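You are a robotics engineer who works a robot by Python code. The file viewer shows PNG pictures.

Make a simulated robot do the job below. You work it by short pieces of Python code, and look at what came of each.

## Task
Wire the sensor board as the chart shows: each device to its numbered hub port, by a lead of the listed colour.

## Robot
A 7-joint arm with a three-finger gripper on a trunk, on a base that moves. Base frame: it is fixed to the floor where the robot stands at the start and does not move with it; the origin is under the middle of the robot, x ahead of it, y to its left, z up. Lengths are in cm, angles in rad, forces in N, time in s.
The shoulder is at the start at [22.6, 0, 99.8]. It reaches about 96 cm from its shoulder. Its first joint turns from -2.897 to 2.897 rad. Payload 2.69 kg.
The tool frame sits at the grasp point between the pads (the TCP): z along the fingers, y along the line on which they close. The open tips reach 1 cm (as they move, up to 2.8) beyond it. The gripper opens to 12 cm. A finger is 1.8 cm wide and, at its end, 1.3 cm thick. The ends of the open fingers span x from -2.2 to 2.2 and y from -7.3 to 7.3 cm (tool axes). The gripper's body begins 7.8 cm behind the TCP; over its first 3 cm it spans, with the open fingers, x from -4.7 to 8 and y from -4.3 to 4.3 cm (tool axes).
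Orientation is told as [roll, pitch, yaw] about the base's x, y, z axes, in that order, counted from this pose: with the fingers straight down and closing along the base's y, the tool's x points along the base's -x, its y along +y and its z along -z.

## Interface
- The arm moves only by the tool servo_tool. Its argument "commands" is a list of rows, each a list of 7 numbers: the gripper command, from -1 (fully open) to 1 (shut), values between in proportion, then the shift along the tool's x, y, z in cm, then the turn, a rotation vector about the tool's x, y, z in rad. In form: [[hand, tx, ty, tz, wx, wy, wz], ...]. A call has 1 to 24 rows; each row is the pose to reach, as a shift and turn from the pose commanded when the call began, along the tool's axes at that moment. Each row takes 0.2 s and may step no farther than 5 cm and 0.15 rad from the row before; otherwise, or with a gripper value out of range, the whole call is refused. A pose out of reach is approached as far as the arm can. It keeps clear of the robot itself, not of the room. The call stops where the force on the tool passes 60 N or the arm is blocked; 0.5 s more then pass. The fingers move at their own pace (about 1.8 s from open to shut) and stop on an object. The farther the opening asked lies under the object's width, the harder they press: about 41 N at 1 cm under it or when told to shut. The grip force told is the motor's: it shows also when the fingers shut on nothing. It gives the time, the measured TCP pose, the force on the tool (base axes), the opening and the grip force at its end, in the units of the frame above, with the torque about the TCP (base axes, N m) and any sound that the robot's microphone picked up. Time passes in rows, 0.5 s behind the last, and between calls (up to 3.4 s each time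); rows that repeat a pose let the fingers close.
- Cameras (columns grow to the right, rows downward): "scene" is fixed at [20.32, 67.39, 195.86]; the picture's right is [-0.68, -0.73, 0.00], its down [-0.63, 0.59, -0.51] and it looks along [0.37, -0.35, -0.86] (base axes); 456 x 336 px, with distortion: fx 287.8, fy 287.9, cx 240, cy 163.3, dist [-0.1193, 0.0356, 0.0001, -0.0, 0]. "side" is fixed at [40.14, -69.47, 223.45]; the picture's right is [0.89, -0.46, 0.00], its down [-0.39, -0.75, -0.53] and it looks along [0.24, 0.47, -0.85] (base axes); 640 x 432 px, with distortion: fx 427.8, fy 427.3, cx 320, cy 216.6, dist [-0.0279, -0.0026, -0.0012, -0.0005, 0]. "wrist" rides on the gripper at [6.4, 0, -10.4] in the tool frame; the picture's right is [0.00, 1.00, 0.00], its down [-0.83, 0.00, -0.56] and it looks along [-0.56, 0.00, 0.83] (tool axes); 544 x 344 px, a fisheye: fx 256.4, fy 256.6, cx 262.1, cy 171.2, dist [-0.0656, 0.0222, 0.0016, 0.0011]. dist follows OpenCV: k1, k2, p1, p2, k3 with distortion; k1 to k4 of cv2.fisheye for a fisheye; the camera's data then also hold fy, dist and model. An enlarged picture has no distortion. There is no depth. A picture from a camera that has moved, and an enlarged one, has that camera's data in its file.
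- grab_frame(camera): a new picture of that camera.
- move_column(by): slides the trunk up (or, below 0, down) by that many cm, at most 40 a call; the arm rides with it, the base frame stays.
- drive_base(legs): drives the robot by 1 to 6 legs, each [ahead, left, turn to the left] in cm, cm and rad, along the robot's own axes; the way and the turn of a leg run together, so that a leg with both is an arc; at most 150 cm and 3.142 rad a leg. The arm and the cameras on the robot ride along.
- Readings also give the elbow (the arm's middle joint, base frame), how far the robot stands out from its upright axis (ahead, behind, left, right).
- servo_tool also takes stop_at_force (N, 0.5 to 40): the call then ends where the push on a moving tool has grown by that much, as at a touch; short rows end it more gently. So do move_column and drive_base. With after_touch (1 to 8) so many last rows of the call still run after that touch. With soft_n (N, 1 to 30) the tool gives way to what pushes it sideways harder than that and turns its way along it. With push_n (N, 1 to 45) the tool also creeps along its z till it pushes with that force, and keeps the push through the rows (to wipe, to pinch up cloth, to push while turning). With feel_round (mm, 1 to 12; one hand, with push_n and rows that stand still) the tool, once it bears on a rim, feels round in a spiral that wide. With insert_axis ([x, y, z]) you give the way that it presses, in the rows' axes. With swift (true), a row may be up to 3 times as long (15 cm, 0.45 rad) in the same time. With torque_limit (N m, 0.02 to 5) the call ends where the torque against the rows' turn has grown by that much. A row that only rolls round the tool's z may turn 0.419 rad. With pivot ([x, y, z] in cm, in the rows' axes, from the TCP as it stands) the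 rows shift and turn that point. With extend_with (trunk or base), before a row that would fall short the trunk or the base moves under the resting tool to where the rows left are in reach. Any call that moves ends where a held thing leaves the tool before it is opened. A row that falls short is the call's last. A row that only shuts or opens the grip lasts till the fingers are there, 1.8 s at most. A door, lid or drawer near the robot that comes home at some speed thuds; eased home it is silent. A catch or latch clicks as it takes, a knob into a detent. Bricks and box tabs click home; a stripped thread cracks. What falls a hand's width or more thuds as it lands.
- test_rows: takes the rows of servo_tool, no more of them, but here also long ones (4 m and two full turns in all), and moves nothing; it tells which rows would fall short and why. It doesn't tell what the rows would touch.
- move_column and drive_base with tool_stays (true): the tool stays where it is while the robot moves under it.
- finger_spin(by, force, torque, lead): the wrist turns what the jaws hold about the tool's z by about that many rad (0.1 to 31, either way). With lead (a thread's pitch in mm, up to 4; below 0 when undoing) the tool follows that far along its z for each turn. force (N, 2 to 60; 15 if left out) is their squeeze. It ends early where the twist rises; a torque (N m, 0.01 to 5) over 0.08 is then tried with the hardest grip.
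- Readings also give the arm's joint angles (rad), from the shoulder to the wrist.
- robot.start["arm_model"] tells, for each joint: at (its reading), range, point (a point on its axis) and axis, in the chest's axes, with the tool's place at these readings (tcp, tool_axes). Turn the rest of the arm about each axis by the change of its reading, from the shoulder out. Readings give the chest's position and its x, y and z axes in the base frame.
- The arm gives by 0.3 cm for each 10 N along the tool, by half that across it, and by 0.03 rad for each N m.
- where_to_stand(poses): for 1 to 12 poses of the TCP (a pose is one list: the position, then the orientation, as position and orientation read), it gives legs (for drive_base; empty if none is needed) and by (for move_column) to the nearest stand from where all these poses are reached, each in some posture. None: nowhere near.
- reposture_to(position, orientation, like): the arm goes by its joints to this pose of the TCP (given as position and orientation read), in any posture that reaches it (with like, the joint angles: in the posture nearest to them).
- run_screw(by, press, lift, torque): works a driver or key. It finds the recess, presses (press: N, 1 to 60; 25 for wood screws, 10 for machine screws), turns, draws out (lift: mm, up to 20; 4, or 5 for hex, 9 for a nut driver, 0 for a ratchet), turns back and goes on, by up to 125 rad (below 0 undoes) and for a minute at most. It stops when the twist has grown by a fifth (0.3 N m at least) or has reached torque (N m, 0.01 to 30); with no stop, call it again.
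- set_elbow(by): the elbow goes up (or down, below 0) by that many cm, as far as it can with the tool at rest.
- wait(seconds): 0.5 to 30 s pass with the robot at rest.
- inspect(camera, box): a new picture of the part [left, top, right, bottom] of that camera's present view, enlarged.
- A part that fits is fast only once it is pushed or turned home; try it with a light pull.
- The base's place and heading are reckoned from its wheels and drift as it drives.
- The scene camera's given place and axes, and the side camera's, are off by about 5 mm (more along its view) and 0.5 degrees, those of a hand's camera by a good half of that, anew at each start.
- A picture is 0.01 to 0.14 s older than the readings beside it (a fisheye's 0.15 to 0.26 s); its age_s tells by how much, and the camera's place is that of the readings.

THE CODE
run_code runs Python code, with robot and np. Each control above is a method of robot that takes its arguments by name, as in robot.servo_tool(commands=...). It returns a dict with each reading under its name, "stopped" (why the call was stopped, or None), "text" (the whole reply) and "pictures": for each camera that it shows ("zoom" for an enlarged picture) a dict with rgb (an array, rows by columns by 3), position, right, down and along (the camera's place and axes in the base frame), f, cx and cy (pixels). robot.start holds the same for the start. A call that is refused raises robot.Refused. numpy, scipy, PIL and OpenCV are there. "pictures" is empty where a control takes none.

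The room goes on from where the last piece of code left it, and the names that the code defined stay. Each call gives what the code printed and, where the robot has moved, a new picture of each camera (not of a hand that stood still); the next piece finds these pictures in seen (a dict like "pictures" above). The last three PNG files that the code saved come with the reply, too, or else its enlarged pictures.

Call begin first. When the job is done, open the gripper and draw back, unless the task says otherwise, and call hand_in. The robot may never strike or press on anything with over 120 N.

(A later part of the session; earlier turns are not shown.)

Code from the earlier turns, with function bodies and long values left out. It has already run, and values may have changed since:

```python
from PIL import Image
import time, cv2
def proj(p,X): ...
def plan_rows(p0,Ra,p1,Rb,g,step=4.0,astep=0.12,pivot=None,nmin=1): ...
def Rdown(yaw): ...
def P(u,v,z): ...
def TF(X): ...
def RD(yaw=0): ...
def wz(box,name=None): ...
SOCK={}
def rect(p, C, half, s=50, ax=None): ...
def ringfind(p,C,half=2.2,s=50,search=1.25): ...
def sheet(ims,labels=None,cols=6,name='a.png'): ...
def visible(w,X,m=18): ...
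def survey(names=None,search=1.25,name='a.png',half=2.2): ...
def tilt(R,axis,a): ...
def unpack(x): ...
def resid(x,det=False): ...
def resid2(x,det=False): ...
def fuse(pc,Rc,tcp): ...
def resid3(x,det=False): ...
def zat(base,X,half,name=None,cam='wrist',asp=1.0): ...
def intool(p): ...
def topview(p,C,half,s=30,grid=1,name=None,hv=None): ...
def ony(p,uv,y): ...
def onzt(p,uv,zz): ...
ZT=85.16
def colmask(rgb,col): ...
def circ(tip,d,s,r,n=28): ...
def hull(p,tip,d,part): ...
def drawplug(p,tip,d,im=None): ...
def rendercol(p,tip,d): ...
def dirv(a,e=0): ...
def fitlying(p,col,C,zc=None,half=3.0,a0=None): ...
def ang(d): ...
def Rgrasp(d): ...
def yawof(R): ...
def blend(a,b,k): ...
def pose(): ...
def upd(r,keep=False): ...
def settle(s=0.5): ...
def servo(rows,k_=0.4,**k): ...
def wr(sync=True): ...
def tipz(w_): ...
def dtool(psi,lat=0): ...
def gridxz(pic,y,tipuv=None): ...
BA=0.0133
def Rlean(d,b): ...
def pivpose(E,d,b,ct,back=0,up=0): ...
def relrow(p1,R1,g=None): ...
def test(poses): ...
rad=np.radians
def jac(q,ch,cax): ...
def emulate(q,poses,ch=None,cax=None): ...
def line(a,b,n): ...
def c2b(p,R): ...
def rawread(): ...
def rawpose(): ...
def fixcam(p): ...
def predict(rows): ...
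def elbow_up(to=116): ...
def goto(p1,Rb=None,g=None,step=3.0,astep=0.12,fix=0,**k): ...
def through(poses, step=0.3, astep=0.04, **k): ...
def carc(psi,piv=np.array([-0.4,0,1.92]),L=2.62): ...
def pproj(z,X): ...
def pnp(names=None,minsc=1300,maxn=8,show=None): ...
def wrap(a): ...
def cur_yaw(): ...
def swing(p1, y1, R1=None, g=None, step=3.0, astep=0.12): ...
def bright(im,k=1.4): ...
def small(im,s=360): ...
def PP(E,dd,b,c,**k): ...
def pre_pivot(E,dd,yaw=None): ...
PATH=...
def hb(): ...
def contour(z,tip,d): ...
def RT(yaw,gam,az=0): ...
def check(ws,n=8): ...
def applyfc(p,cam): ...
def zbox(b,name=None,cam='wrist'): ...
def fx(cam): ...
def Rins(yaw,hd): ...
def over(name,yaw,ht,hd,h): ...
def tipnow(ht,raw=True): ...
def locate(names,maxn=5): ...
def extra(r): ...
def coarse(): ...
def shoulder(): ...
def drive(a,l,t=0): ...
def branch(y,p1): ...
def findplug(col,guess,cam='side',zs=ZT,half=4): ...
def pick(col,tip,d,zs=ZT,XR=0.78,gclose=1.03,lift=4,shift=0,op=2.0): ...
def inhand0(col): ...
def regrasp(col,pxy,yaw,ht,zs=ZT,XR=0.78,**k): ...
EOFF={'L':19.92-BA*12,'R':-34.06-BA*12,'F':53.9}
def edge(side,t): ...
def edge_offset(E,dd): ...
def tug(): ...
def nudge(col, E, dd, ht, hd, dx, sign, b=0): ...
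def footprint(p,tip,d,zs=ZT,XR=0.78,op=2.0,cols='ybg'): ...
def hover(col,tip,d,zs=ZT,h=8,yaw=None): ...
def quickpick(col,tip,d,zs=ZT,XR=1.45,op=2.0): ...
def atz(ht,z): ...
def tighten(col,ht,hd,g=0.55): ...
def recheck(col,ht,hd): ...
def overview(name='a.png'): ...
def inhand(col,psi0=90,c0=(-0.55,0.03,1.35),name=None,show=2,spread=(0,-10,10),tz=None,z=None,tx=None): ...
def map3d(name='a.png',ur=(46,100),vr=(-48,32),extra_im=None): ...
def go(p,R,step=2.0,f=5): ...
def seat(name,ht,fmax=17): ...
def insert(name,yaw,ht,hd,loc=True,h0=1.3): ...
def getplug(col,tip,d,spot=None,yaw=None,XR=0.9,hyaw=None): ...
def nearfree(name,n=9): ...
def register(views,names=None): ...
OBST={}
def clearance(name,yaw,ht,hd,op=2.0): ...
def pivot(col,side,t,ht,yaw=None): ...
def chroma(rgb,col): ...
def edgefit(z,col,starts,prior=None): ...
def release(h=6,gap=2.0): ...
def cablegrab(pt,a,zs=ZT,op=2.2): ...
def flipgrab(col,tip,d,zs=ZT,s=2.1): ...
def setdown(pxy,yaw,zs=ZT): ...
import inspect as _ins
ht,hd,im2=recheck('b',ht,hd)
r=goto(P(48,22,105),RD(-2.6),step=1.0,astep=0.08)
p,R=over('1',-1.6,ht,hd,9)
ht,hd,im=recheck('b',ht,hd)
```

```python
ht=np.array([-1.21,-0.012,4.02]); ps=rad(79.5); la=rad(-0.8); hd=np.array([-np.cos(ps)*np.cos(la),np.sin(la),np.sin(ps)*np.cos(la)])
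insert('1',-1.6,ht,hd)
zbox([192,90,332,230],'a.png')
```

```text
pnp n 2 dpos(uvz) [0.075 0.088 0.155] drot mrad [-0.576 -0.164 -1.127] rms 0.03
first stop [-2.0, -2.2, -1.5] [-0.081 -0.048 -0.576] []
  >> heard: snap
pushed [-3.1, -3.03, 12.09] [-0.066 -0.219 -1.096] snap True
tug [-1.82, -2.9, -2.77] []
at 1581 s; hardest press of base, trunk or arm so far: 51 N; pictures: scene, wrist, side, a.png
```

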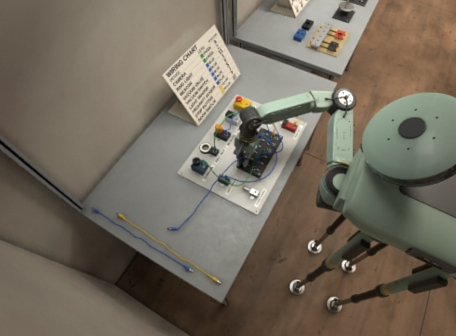

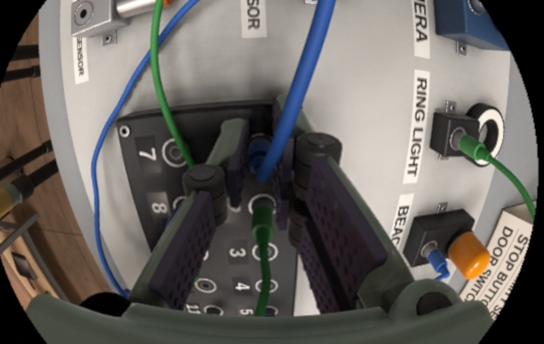

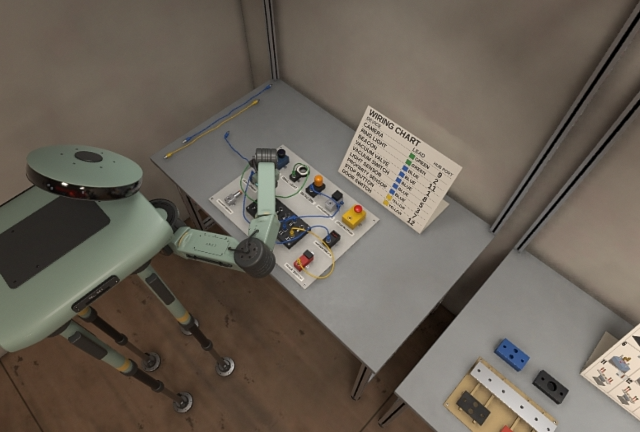

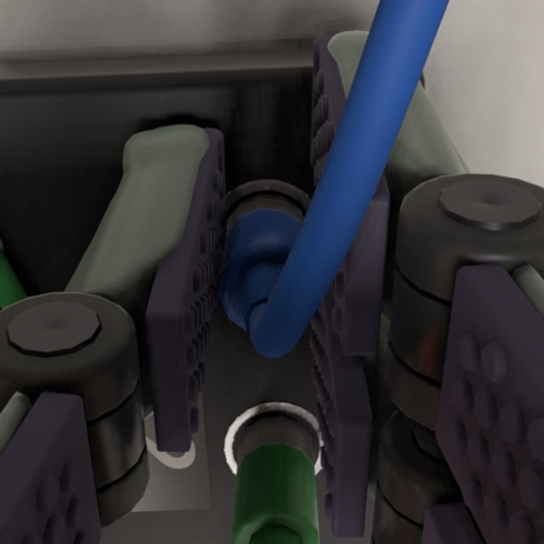

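```python
release(h=7,gap=2.2)
go(P(66,0,108),RD(-1.6),step=1.5,f=3); settle()
tip,d=findplug('b',P(83,40,ZT+.65),cam='side',half=6)
tip2,d2=findplug('b',P(83,40,ZT+.65),cam='scene',half=6)
zbox([140,130,280,250],'a.png',cam='scene'); zbox([190,100,330,240],'b.png',cam='side')
```

```text
released [0.3, -0.2, 0.3]
find [82.517 42.637 85.81 ] 0.49 0.87
find [82.543 42.622 85.81 ] 0.47 0.83
at 1591 s; hardest press of base, trunk or arm so far: 51 N; pictures: scene, wrist, side, a.png, b.png
```

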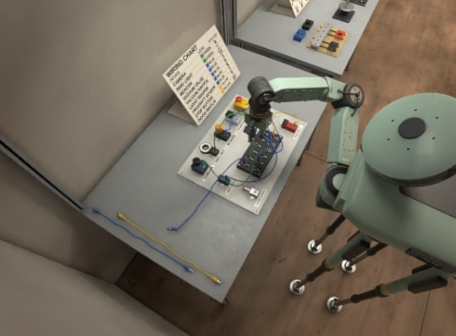

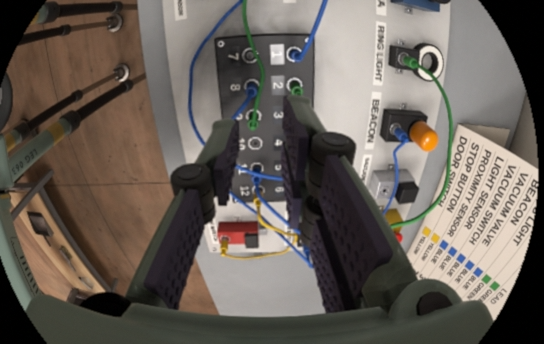

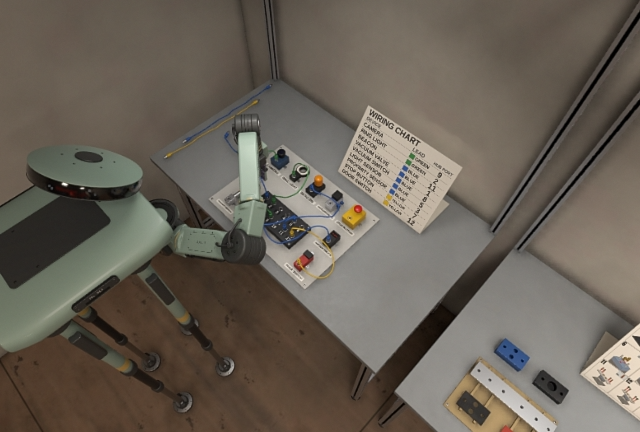

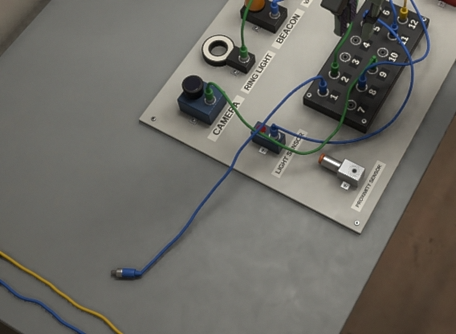

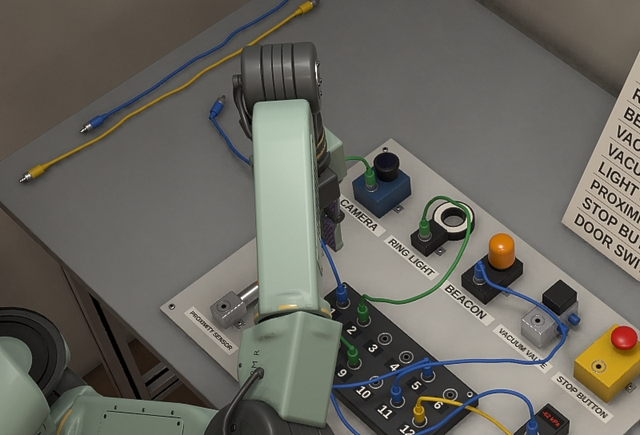

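```python
go(P(72,25,108),RD(-0.6),step=2.0,f=4)
goto(P(79,40,104),RD(0.48))
ht,hd=getplug('b',tip,d,hyaw=0.48,XR=0.87)
```

```text
hover [82.407 42.609 85.81 ] 0.469 0.89 {'rear': 0.0, 'front': 0.0, 'thumb': 0.0} q7 -2.337
touch at 2.59 [0.2, 0.5, -0.1] True
 at table: ex -0.06 ey 0.13 dang -0.00 q 0.92
closed 1.31 8.8 [0.2, -0.7, 0.4]
lifted 1.31 8.2 [-0.1, -0.3, -1.1]
  flat fit 46.5 c [-0.254  0.014  1.998] psi -1.4 tip [-2.953  0.021  1.934]
at 1620 s; hardest press of base, trunk or arm so far: 51 N; pictures: scene, wrist, side, a.png
```

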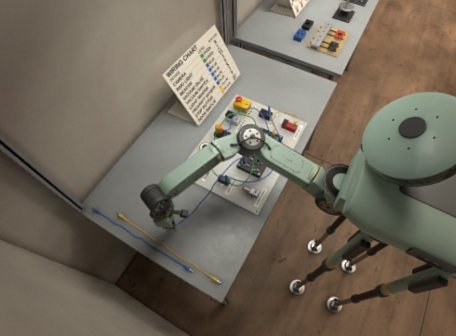

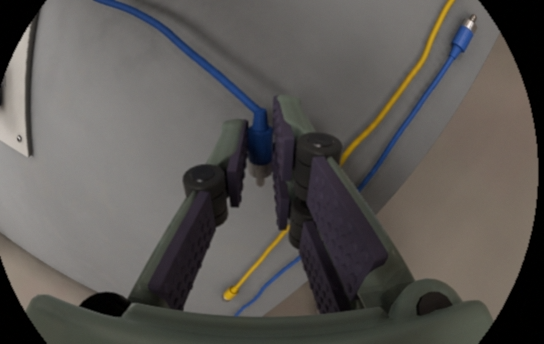

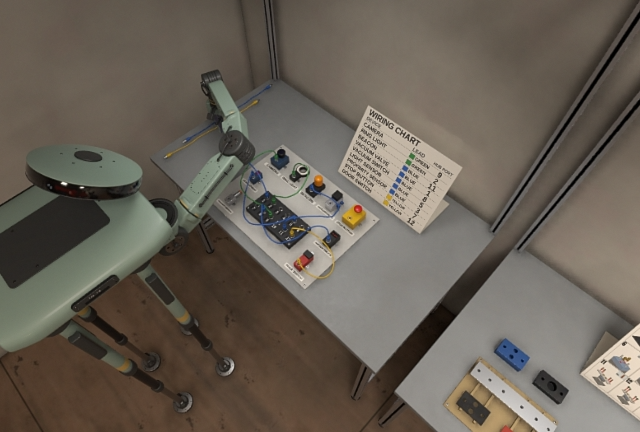

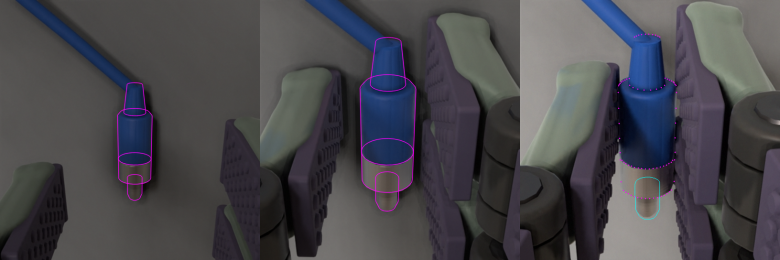

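```python
E,dd=edge('F',18.3); print(EOFF)
ws=[(P(76,36,98),RD(0.5)),(P(62,28,100),RD(0.6)),(P(52,19,94),RD(0.1)),PP(E,dd,*PATH[0],back=1.0,up=2.5),PP(E,dd,*PATH[0]),PP(E,dd,*PATH[4]),PP(E,dd,*PATH[8])]
check(ws)
print(test(ws))
print(robot.start['arm_model'] if len(str(robot.start['arm_model']))<1500 else [j['range'] for j in robot.start['arm_model']['joints']])
```

```text
{'L': 19.7604, 'R': -34.2196, 'F': 53.9}
0 q [ 0.23  2.05 -1.59  1.52 -1.09  1.58 -2.34] elb [ 63.   2. 120.] minz 116 err 0.00 wrist [ 76.  36. 122.]
1 q [ 0.6   2.14 -1.29  2.06 -0.95  1.52 -2.2 ] elb [ 58.  -8. 123.] minz 120 err 0.00 wrist [ 62.  28. 124.]
2 q [ 0.99  2.16 -1.13  2.53 -0.89  1.32 -1.64] elb [ 50. -16. 124.] minz 124 err 0.00 wrist [ 52.  19. 118.]
3 q [ 0.78  1.9  -1.61  2.17 -0.55  1.57 -1.88] elb [ 58. -15. 115.] minz 115 err 0.00 wrist [ 69.  18. 108.]
4 q [ 0.76  1.87 -1.67  2.14 -0.61  1.55 -1.9 ] elb [ 59. -15. 113.] minz 113 err 0.00 wrist [ 70.  19. 105.]
5 q [ 0.85  2.01 -1.52  2.32 -0.76  1.4  -1.81] elb [ 56. -16. 118.] minz 114 err 0.00 wrist [ 63.  18. 110.]
6 q [ 0.95  2.16 -1.32  2.57 -1.03  1.21 -1.55] elb [ 51. -16. 124.] minz 119 err 0.26 wrist [ 53.  18. 113.]
every row is in reach
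{'at': [-0.57893, 2.15758, -1.0828, 1.50639, -0.94841, 2.00992, -0.76253], 'range': [[-2.86234, 2.86234], [-1.15192, 2.16421], [-2.56563, 2.56563], [0.03491, 2.56563], [-2.86234, 2.86234], [-2.00713, 2.00713], [-3.00197, 3.00197]], 'point': [[10.0, 0.0, 10.0], [10.0, 0.0, 0.0], [17.53, 4.92, 5.98], [32.62, 18.51, 21.31], [27.7, 27.18, 28.07], [11.69, 42.49, 38.48], [11.68, 42.49, 31.48]], 'axis': [[0.0, 0.0, -1.0], [0.5471, -0.8371, 0.0], [0.6971, 0.4556, 0.5536], [-0.1528, -0.66, 0.7355], [-0.6542, 0.6254, 0.4253], [-0.6909, -0.723, 0.0003], [-0.0003, -0.0002, -1.0]], 'slides': [False, False, False, False, False, False, False], 'tcp': [11.68, 42.49, 14.94], 'tool_axes': [[-1.0, 0.0002, 0.0003], [0.0002, 1.0, -0.0002], [-0.0003, -0.0002, -1.0]]}
at 1620 s; hardest press of base, trunk or arm so far: 51 N; pictures: scene, wrist, side
```

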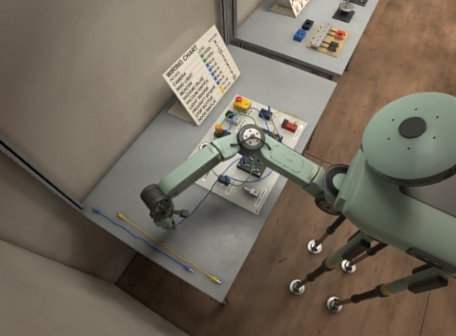

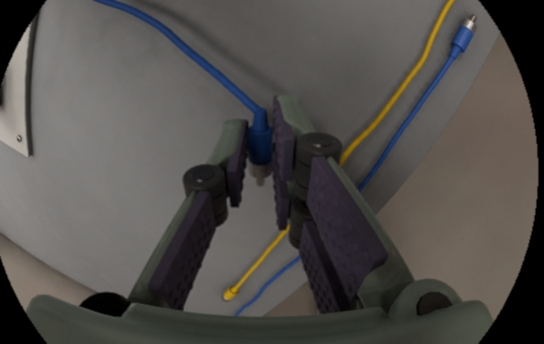

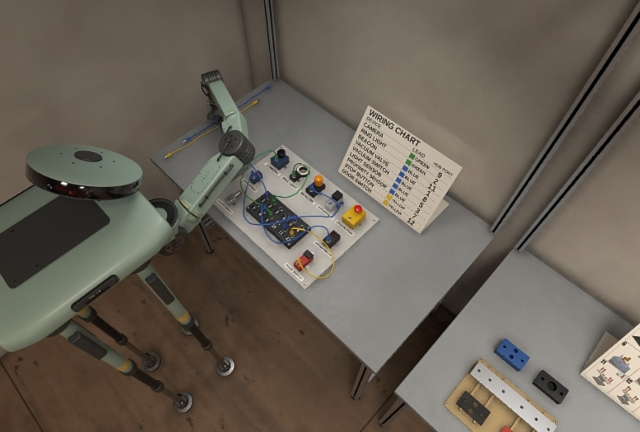

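```python
r=goto(P(77,37,97),RD(0.55),step=0.8,astep=0.04); print(r['finger_gap'],r['gripper_force'],r['force'])
r=goto(P(66,31,103),RD(0.7),step=0.8,astep=0.04); print(r['finger_gap'],r['gripper_force'],r['force'])
r=goto(P(55,23,103),RD(0.6),step=0.8,astep=0.04); print(r['finger_gap'],r['gripper_force'],r['force'])
settle(); ht,hd,im=inhand0('b'); Image.fromarray(im).save('a.png')
```

```text
1.31 8.6 [-0.4, 0.3, 0.3]
1.31 9.0 [-0.6, -0.8, 0.7]
1.31 8.6 [-0.5, 0.0, 0.8]
  flat fit 51.8 c [-0.258  0.009  1.988] psi -0.2 tip [-2.958  0.005  1.98 ]
at 1632 s; hardest press of base, trunk or arm so far: 51 N; pictures: scene, wrist, side, a.png
```

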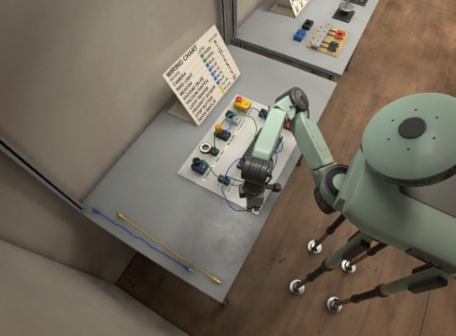

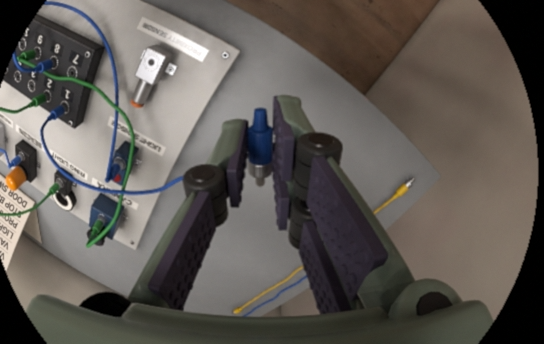

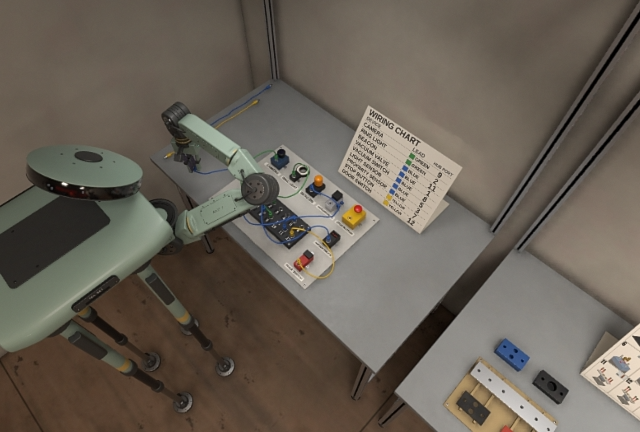

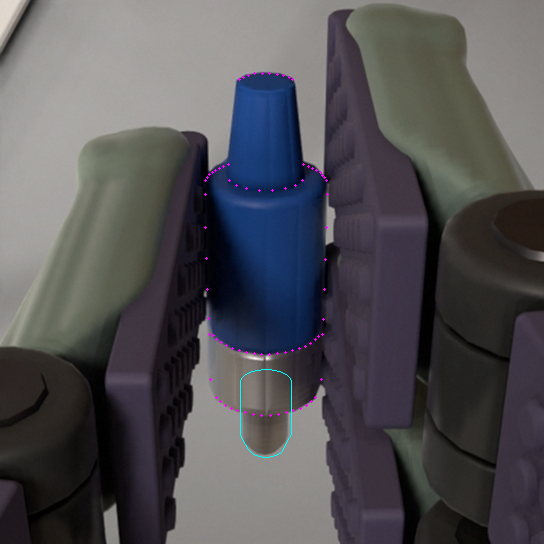

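```python
zbox([195,150,285,230],'a.png',cam='scene'); zbox([150,120,260,210],'b.png',cam='side')
```

```text
at 1632 s; hardest press of base, trunk or arm so far: 51 N; pictures: a.png, b.png
```

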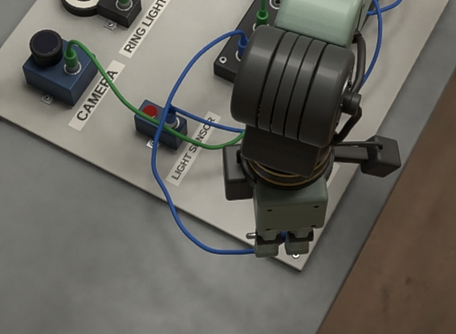

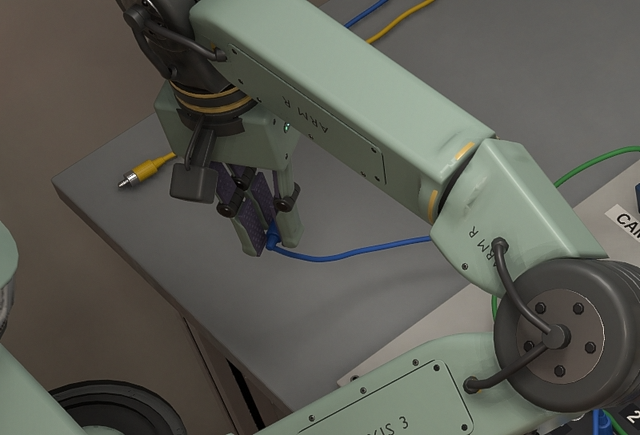

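```python
swing(P(55,25,103),-2.7,step=0.8,astep=0.07); r=settle(); print(r['finger_gap'],r['gripper_force'],r['force'])
ht,hd,im=inhand0('b'); Image.fromarray(im).save('a.png'); zbox([185,140,285,230],'b.png',cam='scene')
```

```text
1.31 8.6 [0.9, -0.2, 1.0]
  flat fit 48.8 c [-0.263 -0.007  1.989] psi 0.8 tip [-2.962  0.003  2.027]
at 1644 s; hardest press of base, trunk or arm so far: 51 N; pictures: scene, wrist, side, a.png, b.png
```

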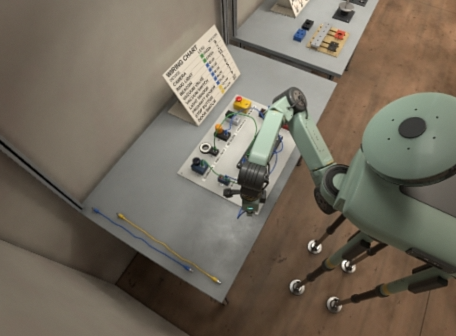

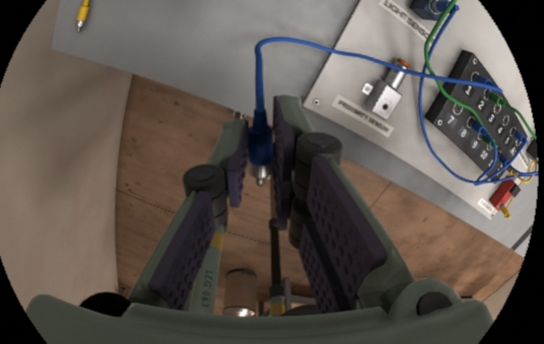

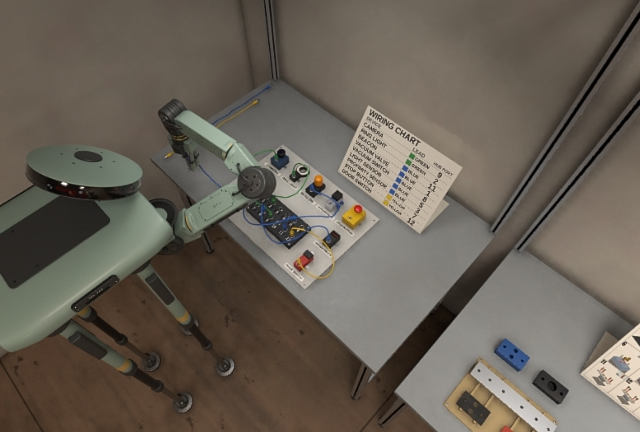

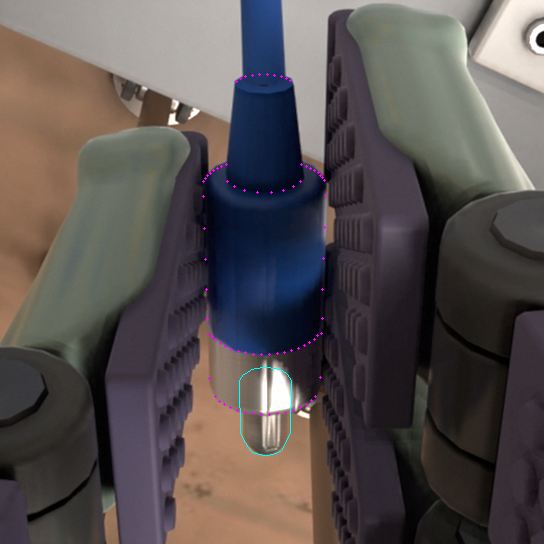

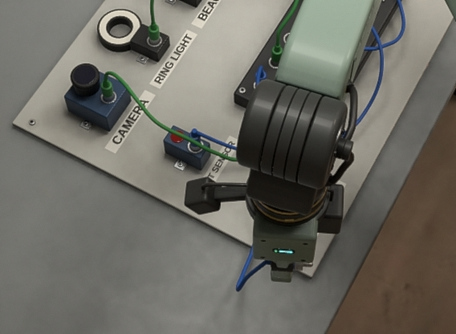

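```python
r=goto(P(56,25,96),RD(-2.7),step=0.7); settle(); a=wr()['rgb']
r=goto(P(56,24.5,91.5),RD(-2.7),step=0.6); r=settle(); print(r['finger_gap'],r['gripper_force'],r['force'])
Image.fromarray(a).save('a.png'); zbox([185,140,285,230],'b.png',cam='scene')
```

```text
1.31 8.8 [-0.3, 0.3, 0.3]
at 1649 s; hardest press of base, trunk or arm so far: 51 N; pictures: scene, wrist, side, a.png, b.png
```

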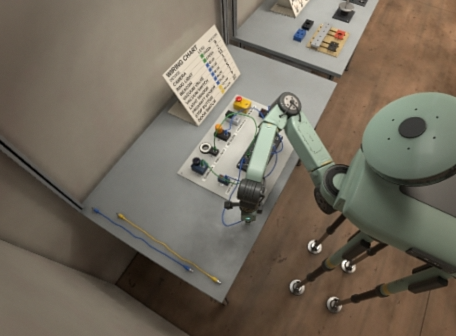

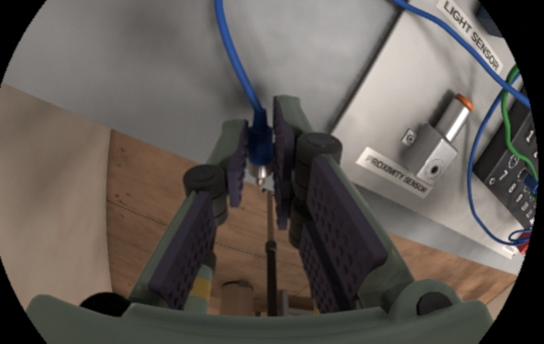

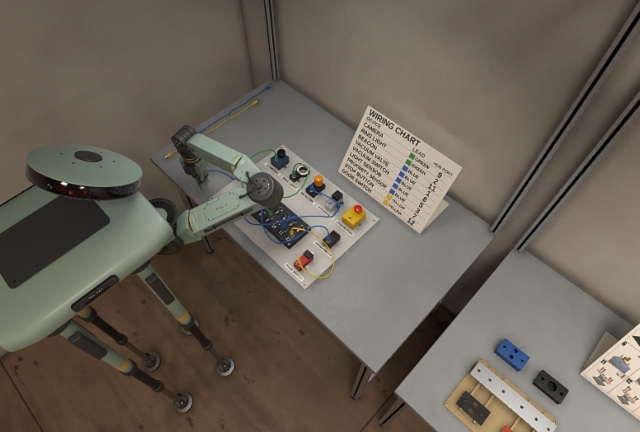

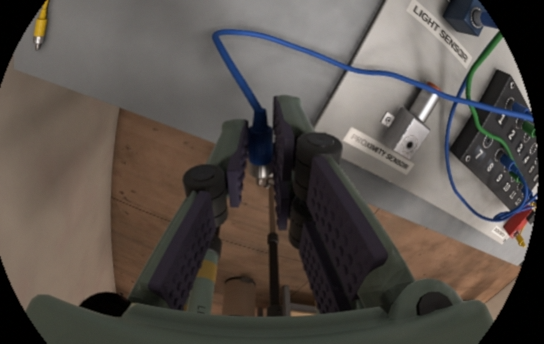

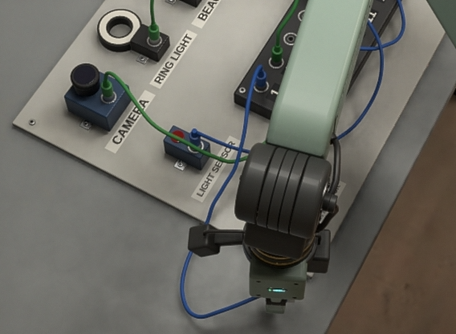

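```python
goto(P(59,24,92),RD(-1.57+BA),step=0.6,astep=0.06); settle()
ht,hd,im=inhand0('b')
ht,hd=pivot('b','L',59,ht,yaw=-1.57+BA)
```

```text
flat fit 47.9 c [-0.256  0.012  1.976] psi 1.7 tip [-2.955  0.041  2.058]
edge off 0.11 strength 0.18 elbow 114.34
  fit 30.1 c [-0.57  -0.002  1.509] psi 64.3 lat -1.8 tip [-1.739 -0.086  3.941]
xe -1.00 target 79 dx 0.34
forces [[-3.0, 5.6, 2.1], [-1.6, 2.8, -0.7], [0.6, 0.7, 1.0], [-2.9, 1.9, 2.5]] 1.31 9.6
  fit 47.6 c [-0.758  0.02   1.456] psi 78.2 lat -0.4 tip [-1.309 -0.001  4.099]
at 1677 s; hardest press of base, trunk or arm so far: 51 N; pictures: scene, wrist, side, a.png
```

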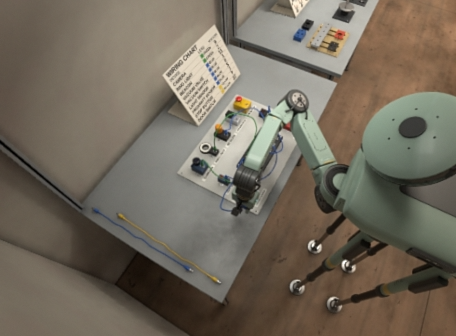

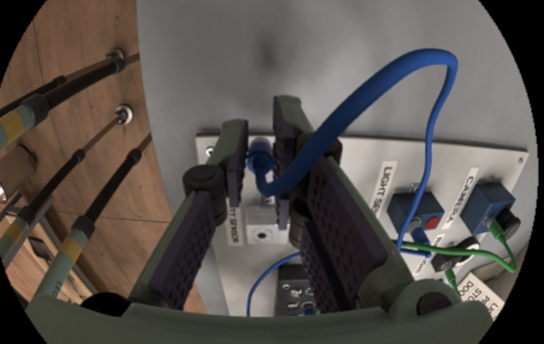

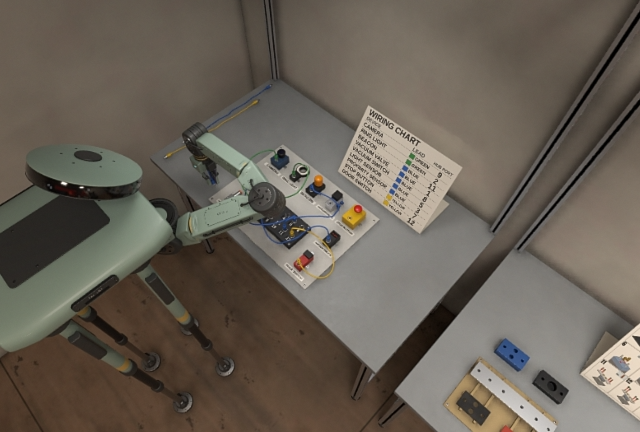

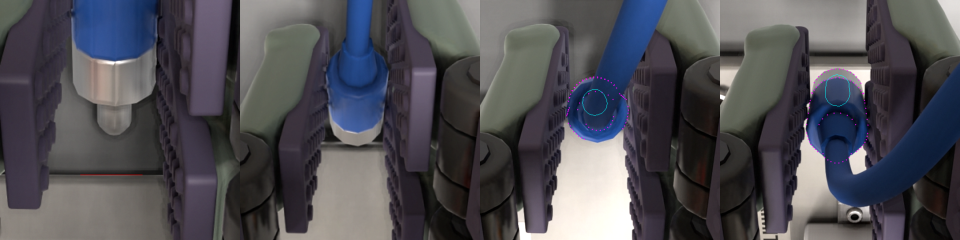

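```python
ht,hd,im=tighten('b',ht,hd); HT0=(ht.copy(),hd.copy())
for y in np.arange(-4.0,0.9,0.3): print(round(y,2),clearance('valve',y,ht,hd),end=' | ')
go(P(59,21,104),RD(-1.9),step=1.5,f=4)
go(P(66,10,113),RD(-1.7),step=2.0,f=4)
go(P(80,-14,113),RD(-1.3),step=2.0,f=4); settle()
zbox([255,155,375,255],'a.png',cam='side'); zbox([205,85,305,185],'b.png',cam='scene')
```

```text
fit 48.3 c [-0.764  0.02   1.465] psi 78.2 lat -0.6 tip [-1.314 -0.009  4.108]
gap 1.31 22.5
-4.0 (-1.22, 'coil') | -3.7 (-0.77, 'coil') | -3.4 (-0.29, 'coil') | -3.1 (-1.16, 'coil') | -2.8 (-1.57, 'coil') | -2.5 (-1.93, 'coil') | -2.2 (-1.36, 'coil') | -1.9 (-0.81, 'coil') | -1.6 (-0.57, 'coil') | -1.3 (-0.66, 'coil') | -1.0 (-0.92, 'coil') | -0.7 (-0.59, 'coil') | -0.4 (-0.0, 'coil') | -0.1 (0.31, 'coil') | 0.2 (0.58, 'coil') | 0.5 (0.98, 'coil') | 0.8 (0.65, 'coil') |
at 1702 s; hardest press of base, trunk or arm so far: 51 N; pictures: scene, wrist, side, a.png, b.png
```

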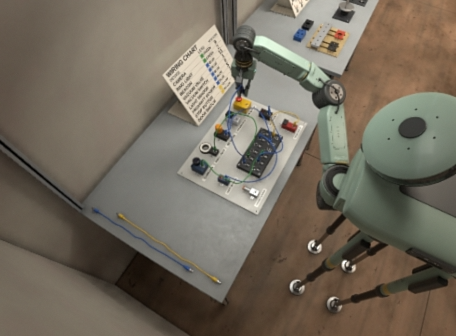

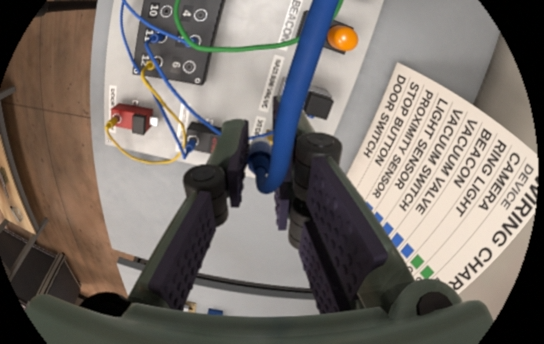

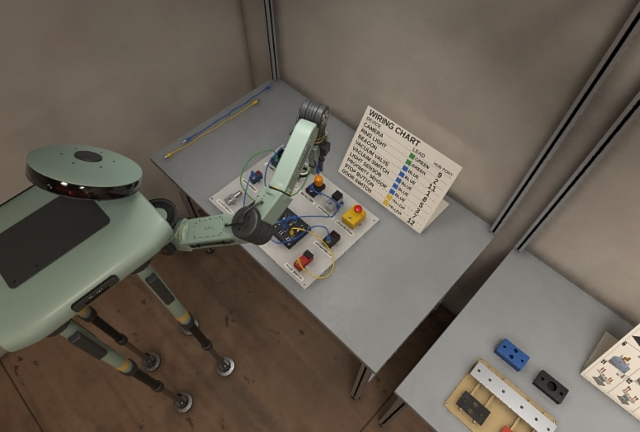

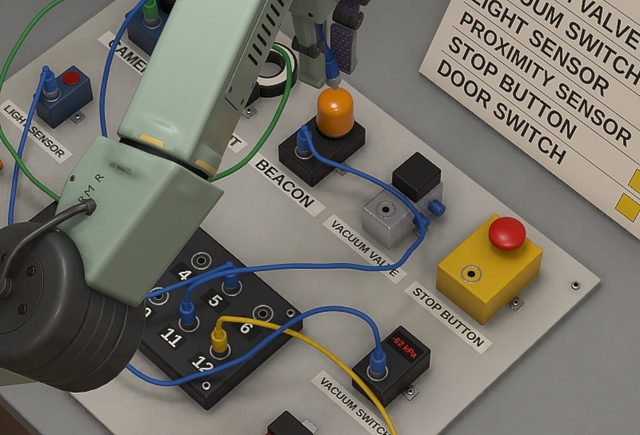

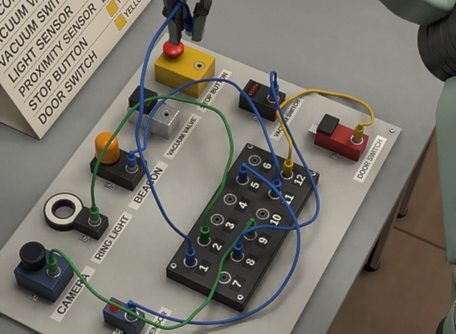

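```python
za=zbox([255,155,375,255],'a.png',cam='side'); zb=zbox([205,85,305,185],'b.png',cam='scene')
def rayof(z,uv):
    d=np.array(z['along'])+np.array(z['right'])*(uv[0]-z['cx'])/z['f']+np.array(z['down'])*(uv[1]-z['cy'])/z['f']; return np.array(z['position']),d/np.linalg.norm(d)
def tri2(z1,p1,z2,p2):
    o1,d1=rayof(z1,p1); o2,d2=rayof(z2,p2); t=np.linalg.lstsq(np.c_[d1,-d2],o2-o1,rcond=None)[0]; a=o1+t[0]*d1; b=o2+t[1]*d2; return (a+b)/2,np.linalg.norm(a-b)
def dens(c,n=12):
    c=np.array(c,float); return np.concatenate([np.linspace(c[i],c[i+1],n,endpoint=False) for i in range(len(c)-1)])
def curve3(z1,c1,z2,c2):
    D=dens(c2)
    for p in c1:
        o=[tri2(z1,p,z2,q) for q in D]; e=np.array([x[1] for x in o]); ks=[k for k in range(1,len(e)-1) if e[k]<=e[k-1] and e[k]<=e[k+1] and e[k]<0.6]
        print(p,[(TF(o[k][0]).round(1).tolist(),round(o[k][1],2)) for k in ks if 85<o[k][0][2]<115])
print(TF(tri2(za,(386,209),zb,(168,115))[0]),SOCK['valve'],TF(SOCK['valve']))
curve3(za,[(308,145),(330,163),(365,178),(400,196),(420,213),(424,228),(410,250),(385,267),(340,267),(290,268),(240,272)],zb,[(133,155),(137,130),(145,110),(160,95),(180,84),(200,80),(220,82),(238,93),(255,113),(268,140),(276,165),(279,185)])
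check([over('valve',0.2,ht,hd,10),over('valve',0.2,ht,hd,-1)])
```

```text
[ 84.639 -16.857  89.399] [85.796 10.358 89.369] [ 84.767 -16.818  89.369]
(308, 145) [([77.9, -14.3, 102.9], np.float64(0.06))]
(330, 163) [([79.0, -15.8, 101.0], np.float64(0.06))]
(365, 178) [([87.2, -11.9, 86.7], np.float64(0.01)), ([81.7, -17.2, 97.5], np.float64(0.02))]
(400, 196) [([88.7, -14.9, 85.4], np.float64(0.01)), ([84.6, -18.6, 93.4], np.float64(0.02))]
(420, 213) [([85.7, -20.0, 91.2], np.float64(0.01))]
(424, 228) [([84.6, -21.5, 91.5], np.float64(0.05))]
(410, 250) [([81.7, -22.6, 92.6], np.float64(0.03))]
(385, 267) [([78.6, -22.7, 93.4], np.float64(0.0))]
(340, 267) [([75.3, -20.8, 95.0], np.float64(0.12))]
(290, 268) [([71.9, -18.4, 96.0], np.float64(0.13))]
(240, 272) [([68.8, -15.7, 95.7], np.float64(0.05))]
0 q [ 1.02  1.91 -1.42  1.26 -1.25  2.01 -3.  ] elb [ 52. -21. 116.] minz 116 err 4.25 wrist [ 86. -13. 125.]
1 q [ 1.02  1.66 -1.35  1.31 -1.51  2.01 -3.  ] elb [ 54. -22. 107.] minz 107 err 3.83 wrist [ 88. -15. 116.]
at 1702 s; hardest press of base, trunk or arm so far: 51 N; pictures: a.png, b.png
```

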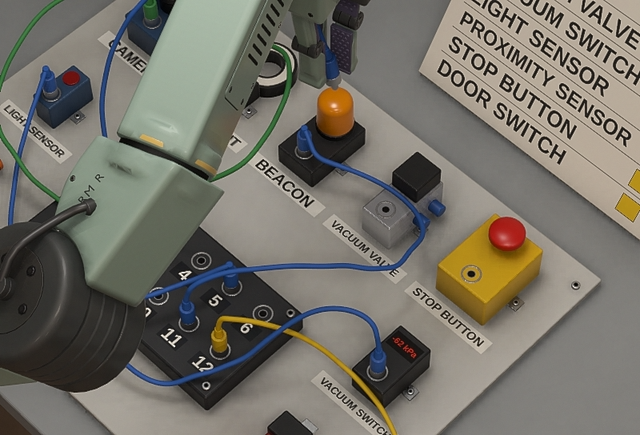

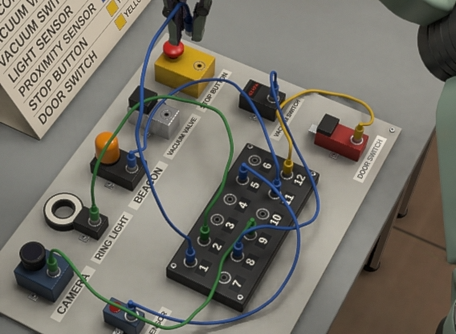

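```python
for y in (-0.45,-0.25,0.0):
    ws=[over('valve',y,ht,hd,10),over('valve',y,ht,hd,-1)]
    print(y,clearance('valve',y,ht,hd)); check(ws); print(test(ws))
print(OBST)
```

```text
-0.45 (-0.09, 'coil')
0 q [ 0.96  1.93 -1.48  0.99 -1.18  2.01 -2.54] elb [ 54. -19. 116.] minz 116 err 0.00 wrist [ 89. -19. 127.]
1 q [ 1.03  1.79 -1.54  1.19 -1.24  1.84 -2.48] elb [ 53. -22. 111.] minz 111 err 0.00 wrist [ 89. -19. 116.]
every row is in reach
-0.25 (0.19, 'coil')
0 q [ 0.94  1.96 -1.52  0.99 -1.18  2.01 -2.75] elb [ 54. -19. 117.] minz 117 err 0.00 wrist [ 89. -18. 127.]
1 q [ 1.02  1.82 -1.58  1.19 -1.24  1.84 -2.68] elb [ 53. -22. 112.] minz 112 err 0.00 wrist [ 89. -18. 116.]
every row is in reach
0.0 (0.38, 'coil')
0 q [ 0.93  1.97 -1.54  1.01 -1.2   2.01 -3.  ] elb [ 54. -18. 117.] minz 117 err 0.00 wrist [ 89. -17. 127.]
1 q [ 1.01  1.83 -1.6   1.2  -1.26  1.84 -2.92] elb [ 53. -21. 112.] minz 112 err 0.00 wrist [ 89. -17. 116.]
every row is in reach
{'lens': (array([78.789, 39.732, 91.89 ]), 1.35), 'coil': (array([89.294, 11.665, 90.956]), 2.0), 'mush': (array([93.171,  2.271, 91.59 ]), 1.6), 'lamp': (array([86.19 , 20.944, 92.103]), 1.4)}
at 1702 s; hardest press of base, trunk or arm so far: 51 N; pictures: scene, wrist, side
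```

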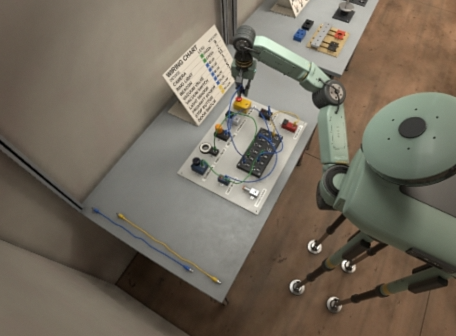

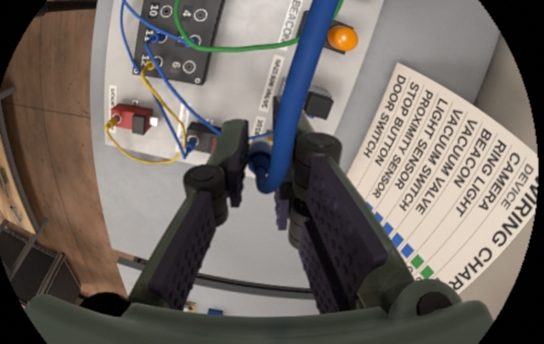

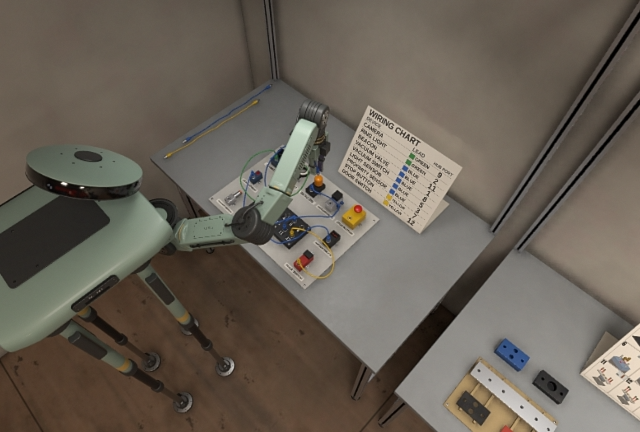

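```python
def ov(name,yaw,h,du=0,dv=0):
    p,R=over(name,yaw,ht,hd,h); return p+(P(du,dv,0)-P(0,0,0)),R
go(P(80,-17,113),RD(-0.4),step=2,f=4)
go(*ov('valve',-0.2,14,-4.3,0),step=2,f=3); settle(); a=wr()['rgb']
go(*ov('valve',-0.2,8,-4.3,0),step=1.5,f=3); settle()
h2,d2_,im=recheck('b',ht,hd)
Image.fromarray(a).save('a.png'); zbox([162,50,362,250],'b.png'); zbox([285,165,365,235],'c.png',cam='side')
```

```text
fit 42.0 c [-0.755  0.026  1.466] psi 77.9 lat -0.8 tip [-1.319 -0.009  4.106]
gap 1.31 22.5
at 1711 s; hardest press of base, trunk or arm so far: 51 N; pictures: scene, wrist, side, a.png, b.png, c.png
```

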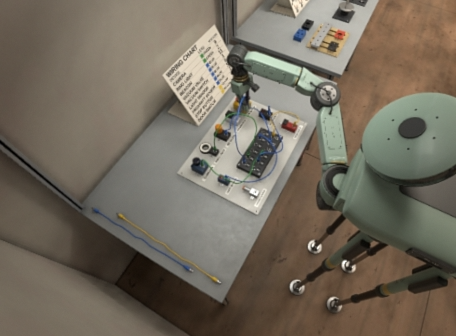

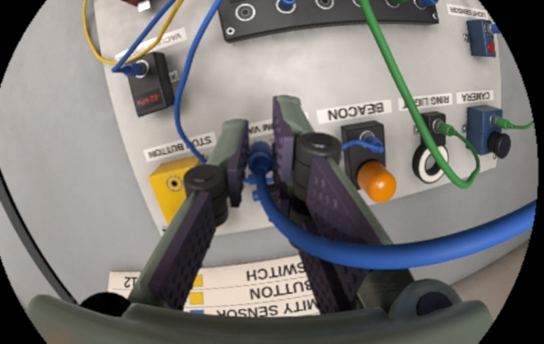

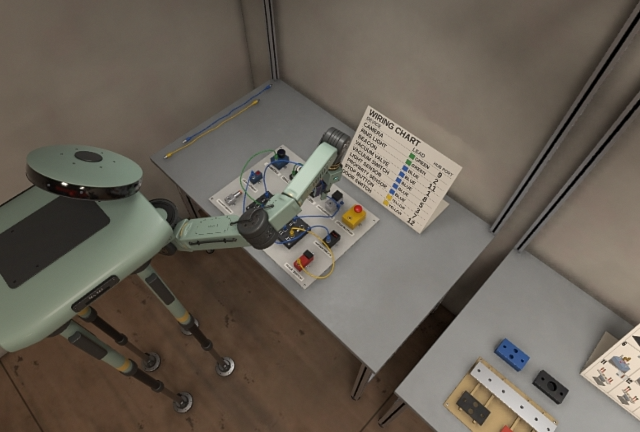

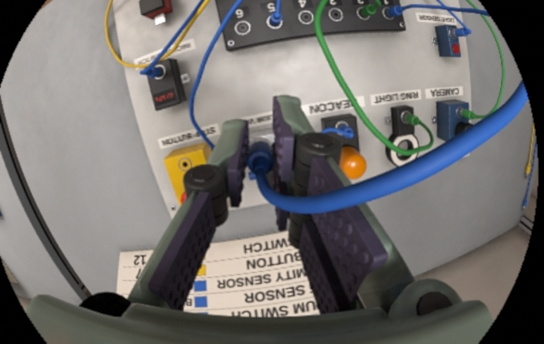

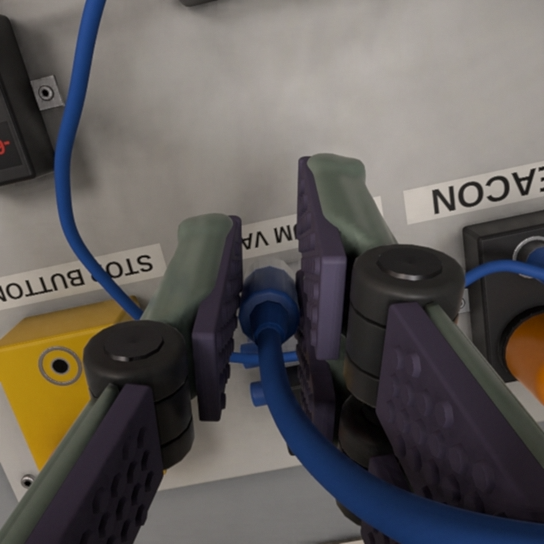

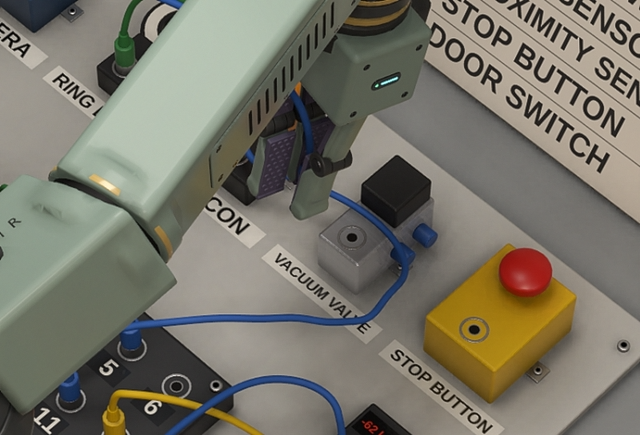

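```python
o=locate(['stop','6','4','3','10'],maxn=4)
go(*ov('valve',-0.2,3,-4.3,0),step=1.2,f=3)
go(*ov('valve',-0.2,0.7,-4.0,0),step=0.8,f=3); settle()
zbox([285,165,365,235],'a.png',cam='side')
go(*ov('valve',-0.2,0.7,0,0),step=0.6,f=3); r=settle(); print(r['mean force'])
o=locate(['stop','6','4','3','10'],maxn=4)
zbox([162,50,362,250],'b.png'); zbox([305,180,355,225],'c.png',cam='side')
```

```text
too few
[0.01, 0.44, -0.28]
too few
at 1718 s; hardest press of base, trunk or arm so far: 51 N; pictures: scene, wrist, side, a.png, b.png, c.png
```

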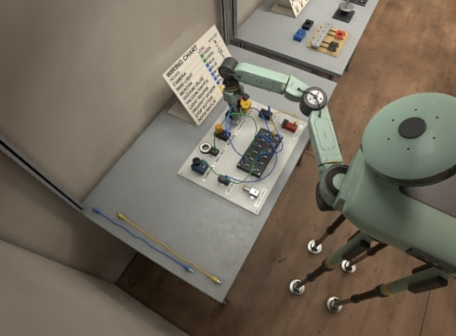

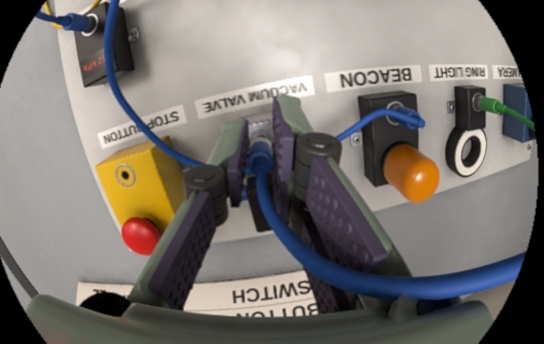

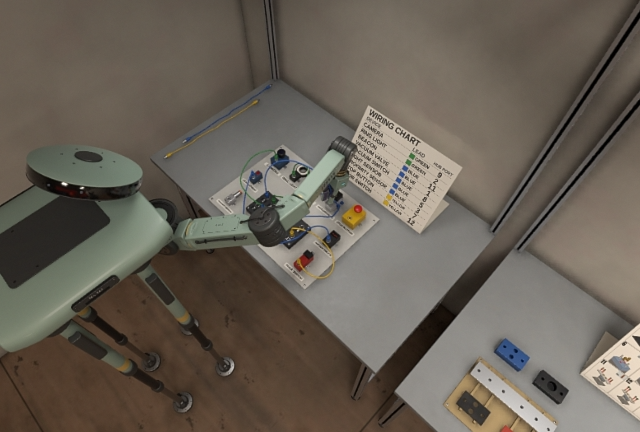

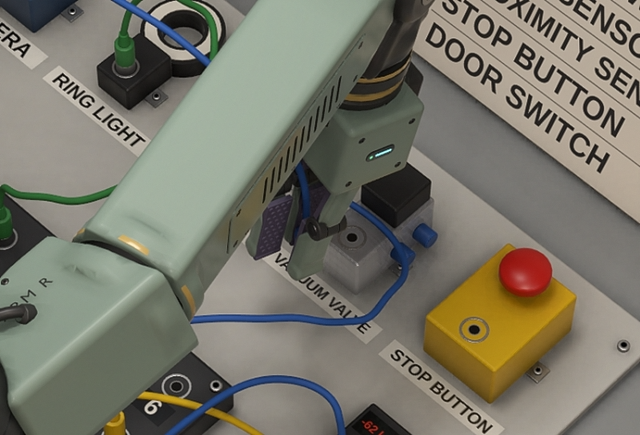

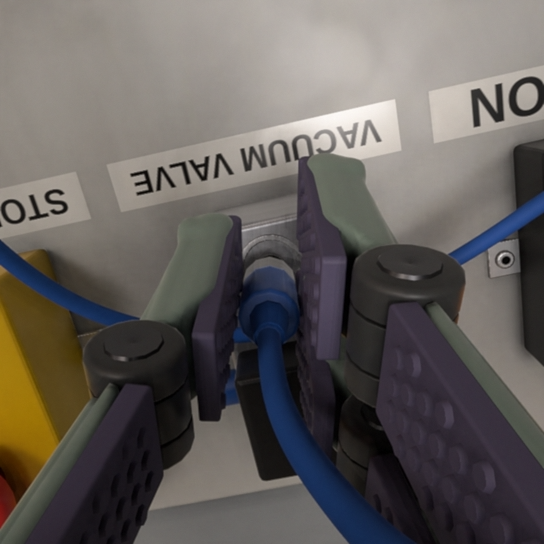

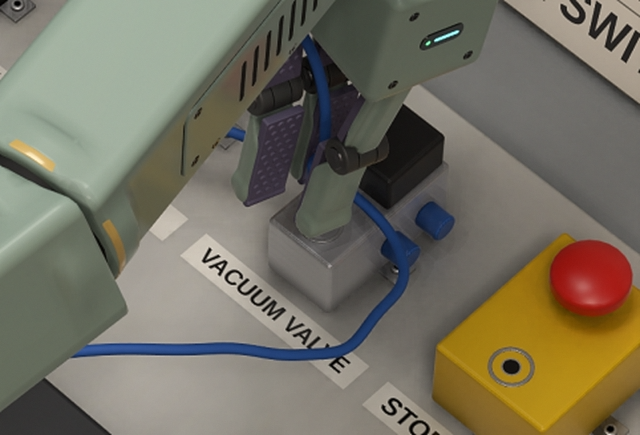

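```python
go(*ov('valve',-0.2,4.5,0,0),step=1.0,f=3); settle()
o=locate(['valve','stop'],maxn=4)
z=zbox([222,95,302,175]); im=bright(z['rgb']).copy()
a=np.linspace(0,6.28,40)
for r_ in (0.3,0.9):
    for u_ in proj(z,SOCK['valve']+r_*np.c_[np.cos(a),np.sin(a),0*a]): cv2.circle(im,(int(u_[0]),int(u_[1])),1,(255,0,255),-1)
Image.fromarray(im).save('a.png')
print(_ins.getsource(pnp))
```

```text
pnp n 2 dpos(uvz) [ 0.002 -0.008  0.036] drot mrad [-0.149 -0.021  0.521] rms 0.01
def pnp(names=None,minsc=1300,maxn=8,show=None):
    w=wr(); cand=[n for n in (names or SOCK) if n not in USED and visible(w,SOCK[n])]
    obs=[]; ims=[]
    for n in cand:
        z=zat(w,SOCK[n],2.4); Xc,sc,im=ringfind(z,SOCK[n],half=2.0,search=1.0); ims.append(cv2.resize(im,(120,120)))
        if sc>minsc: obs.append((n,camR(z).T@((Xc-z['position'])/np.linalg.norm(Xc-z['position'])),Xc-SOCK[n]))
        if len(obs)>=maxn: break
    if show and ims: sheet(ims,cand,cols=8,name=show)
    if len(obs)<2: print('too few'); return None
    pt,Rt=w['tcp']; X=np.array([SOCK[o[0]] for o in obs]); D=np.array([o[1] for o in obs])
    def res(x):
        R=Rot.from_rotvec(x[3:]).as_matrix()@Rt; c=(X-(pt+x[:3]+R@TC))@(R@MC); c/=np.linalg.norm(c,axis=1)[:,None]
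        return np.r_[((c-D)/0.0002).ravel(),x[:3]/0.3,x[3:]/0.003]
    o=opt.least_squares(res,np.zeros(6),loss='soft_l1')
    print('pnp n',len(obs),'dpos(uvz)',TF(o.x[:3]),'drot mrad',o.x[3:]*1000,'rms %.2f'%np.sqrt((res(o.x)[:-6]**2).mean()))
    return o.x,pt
at 1721 s; hardest press of base, trunk or arm so far: 51 N; pictures: scene, wrist, side, a.png
```

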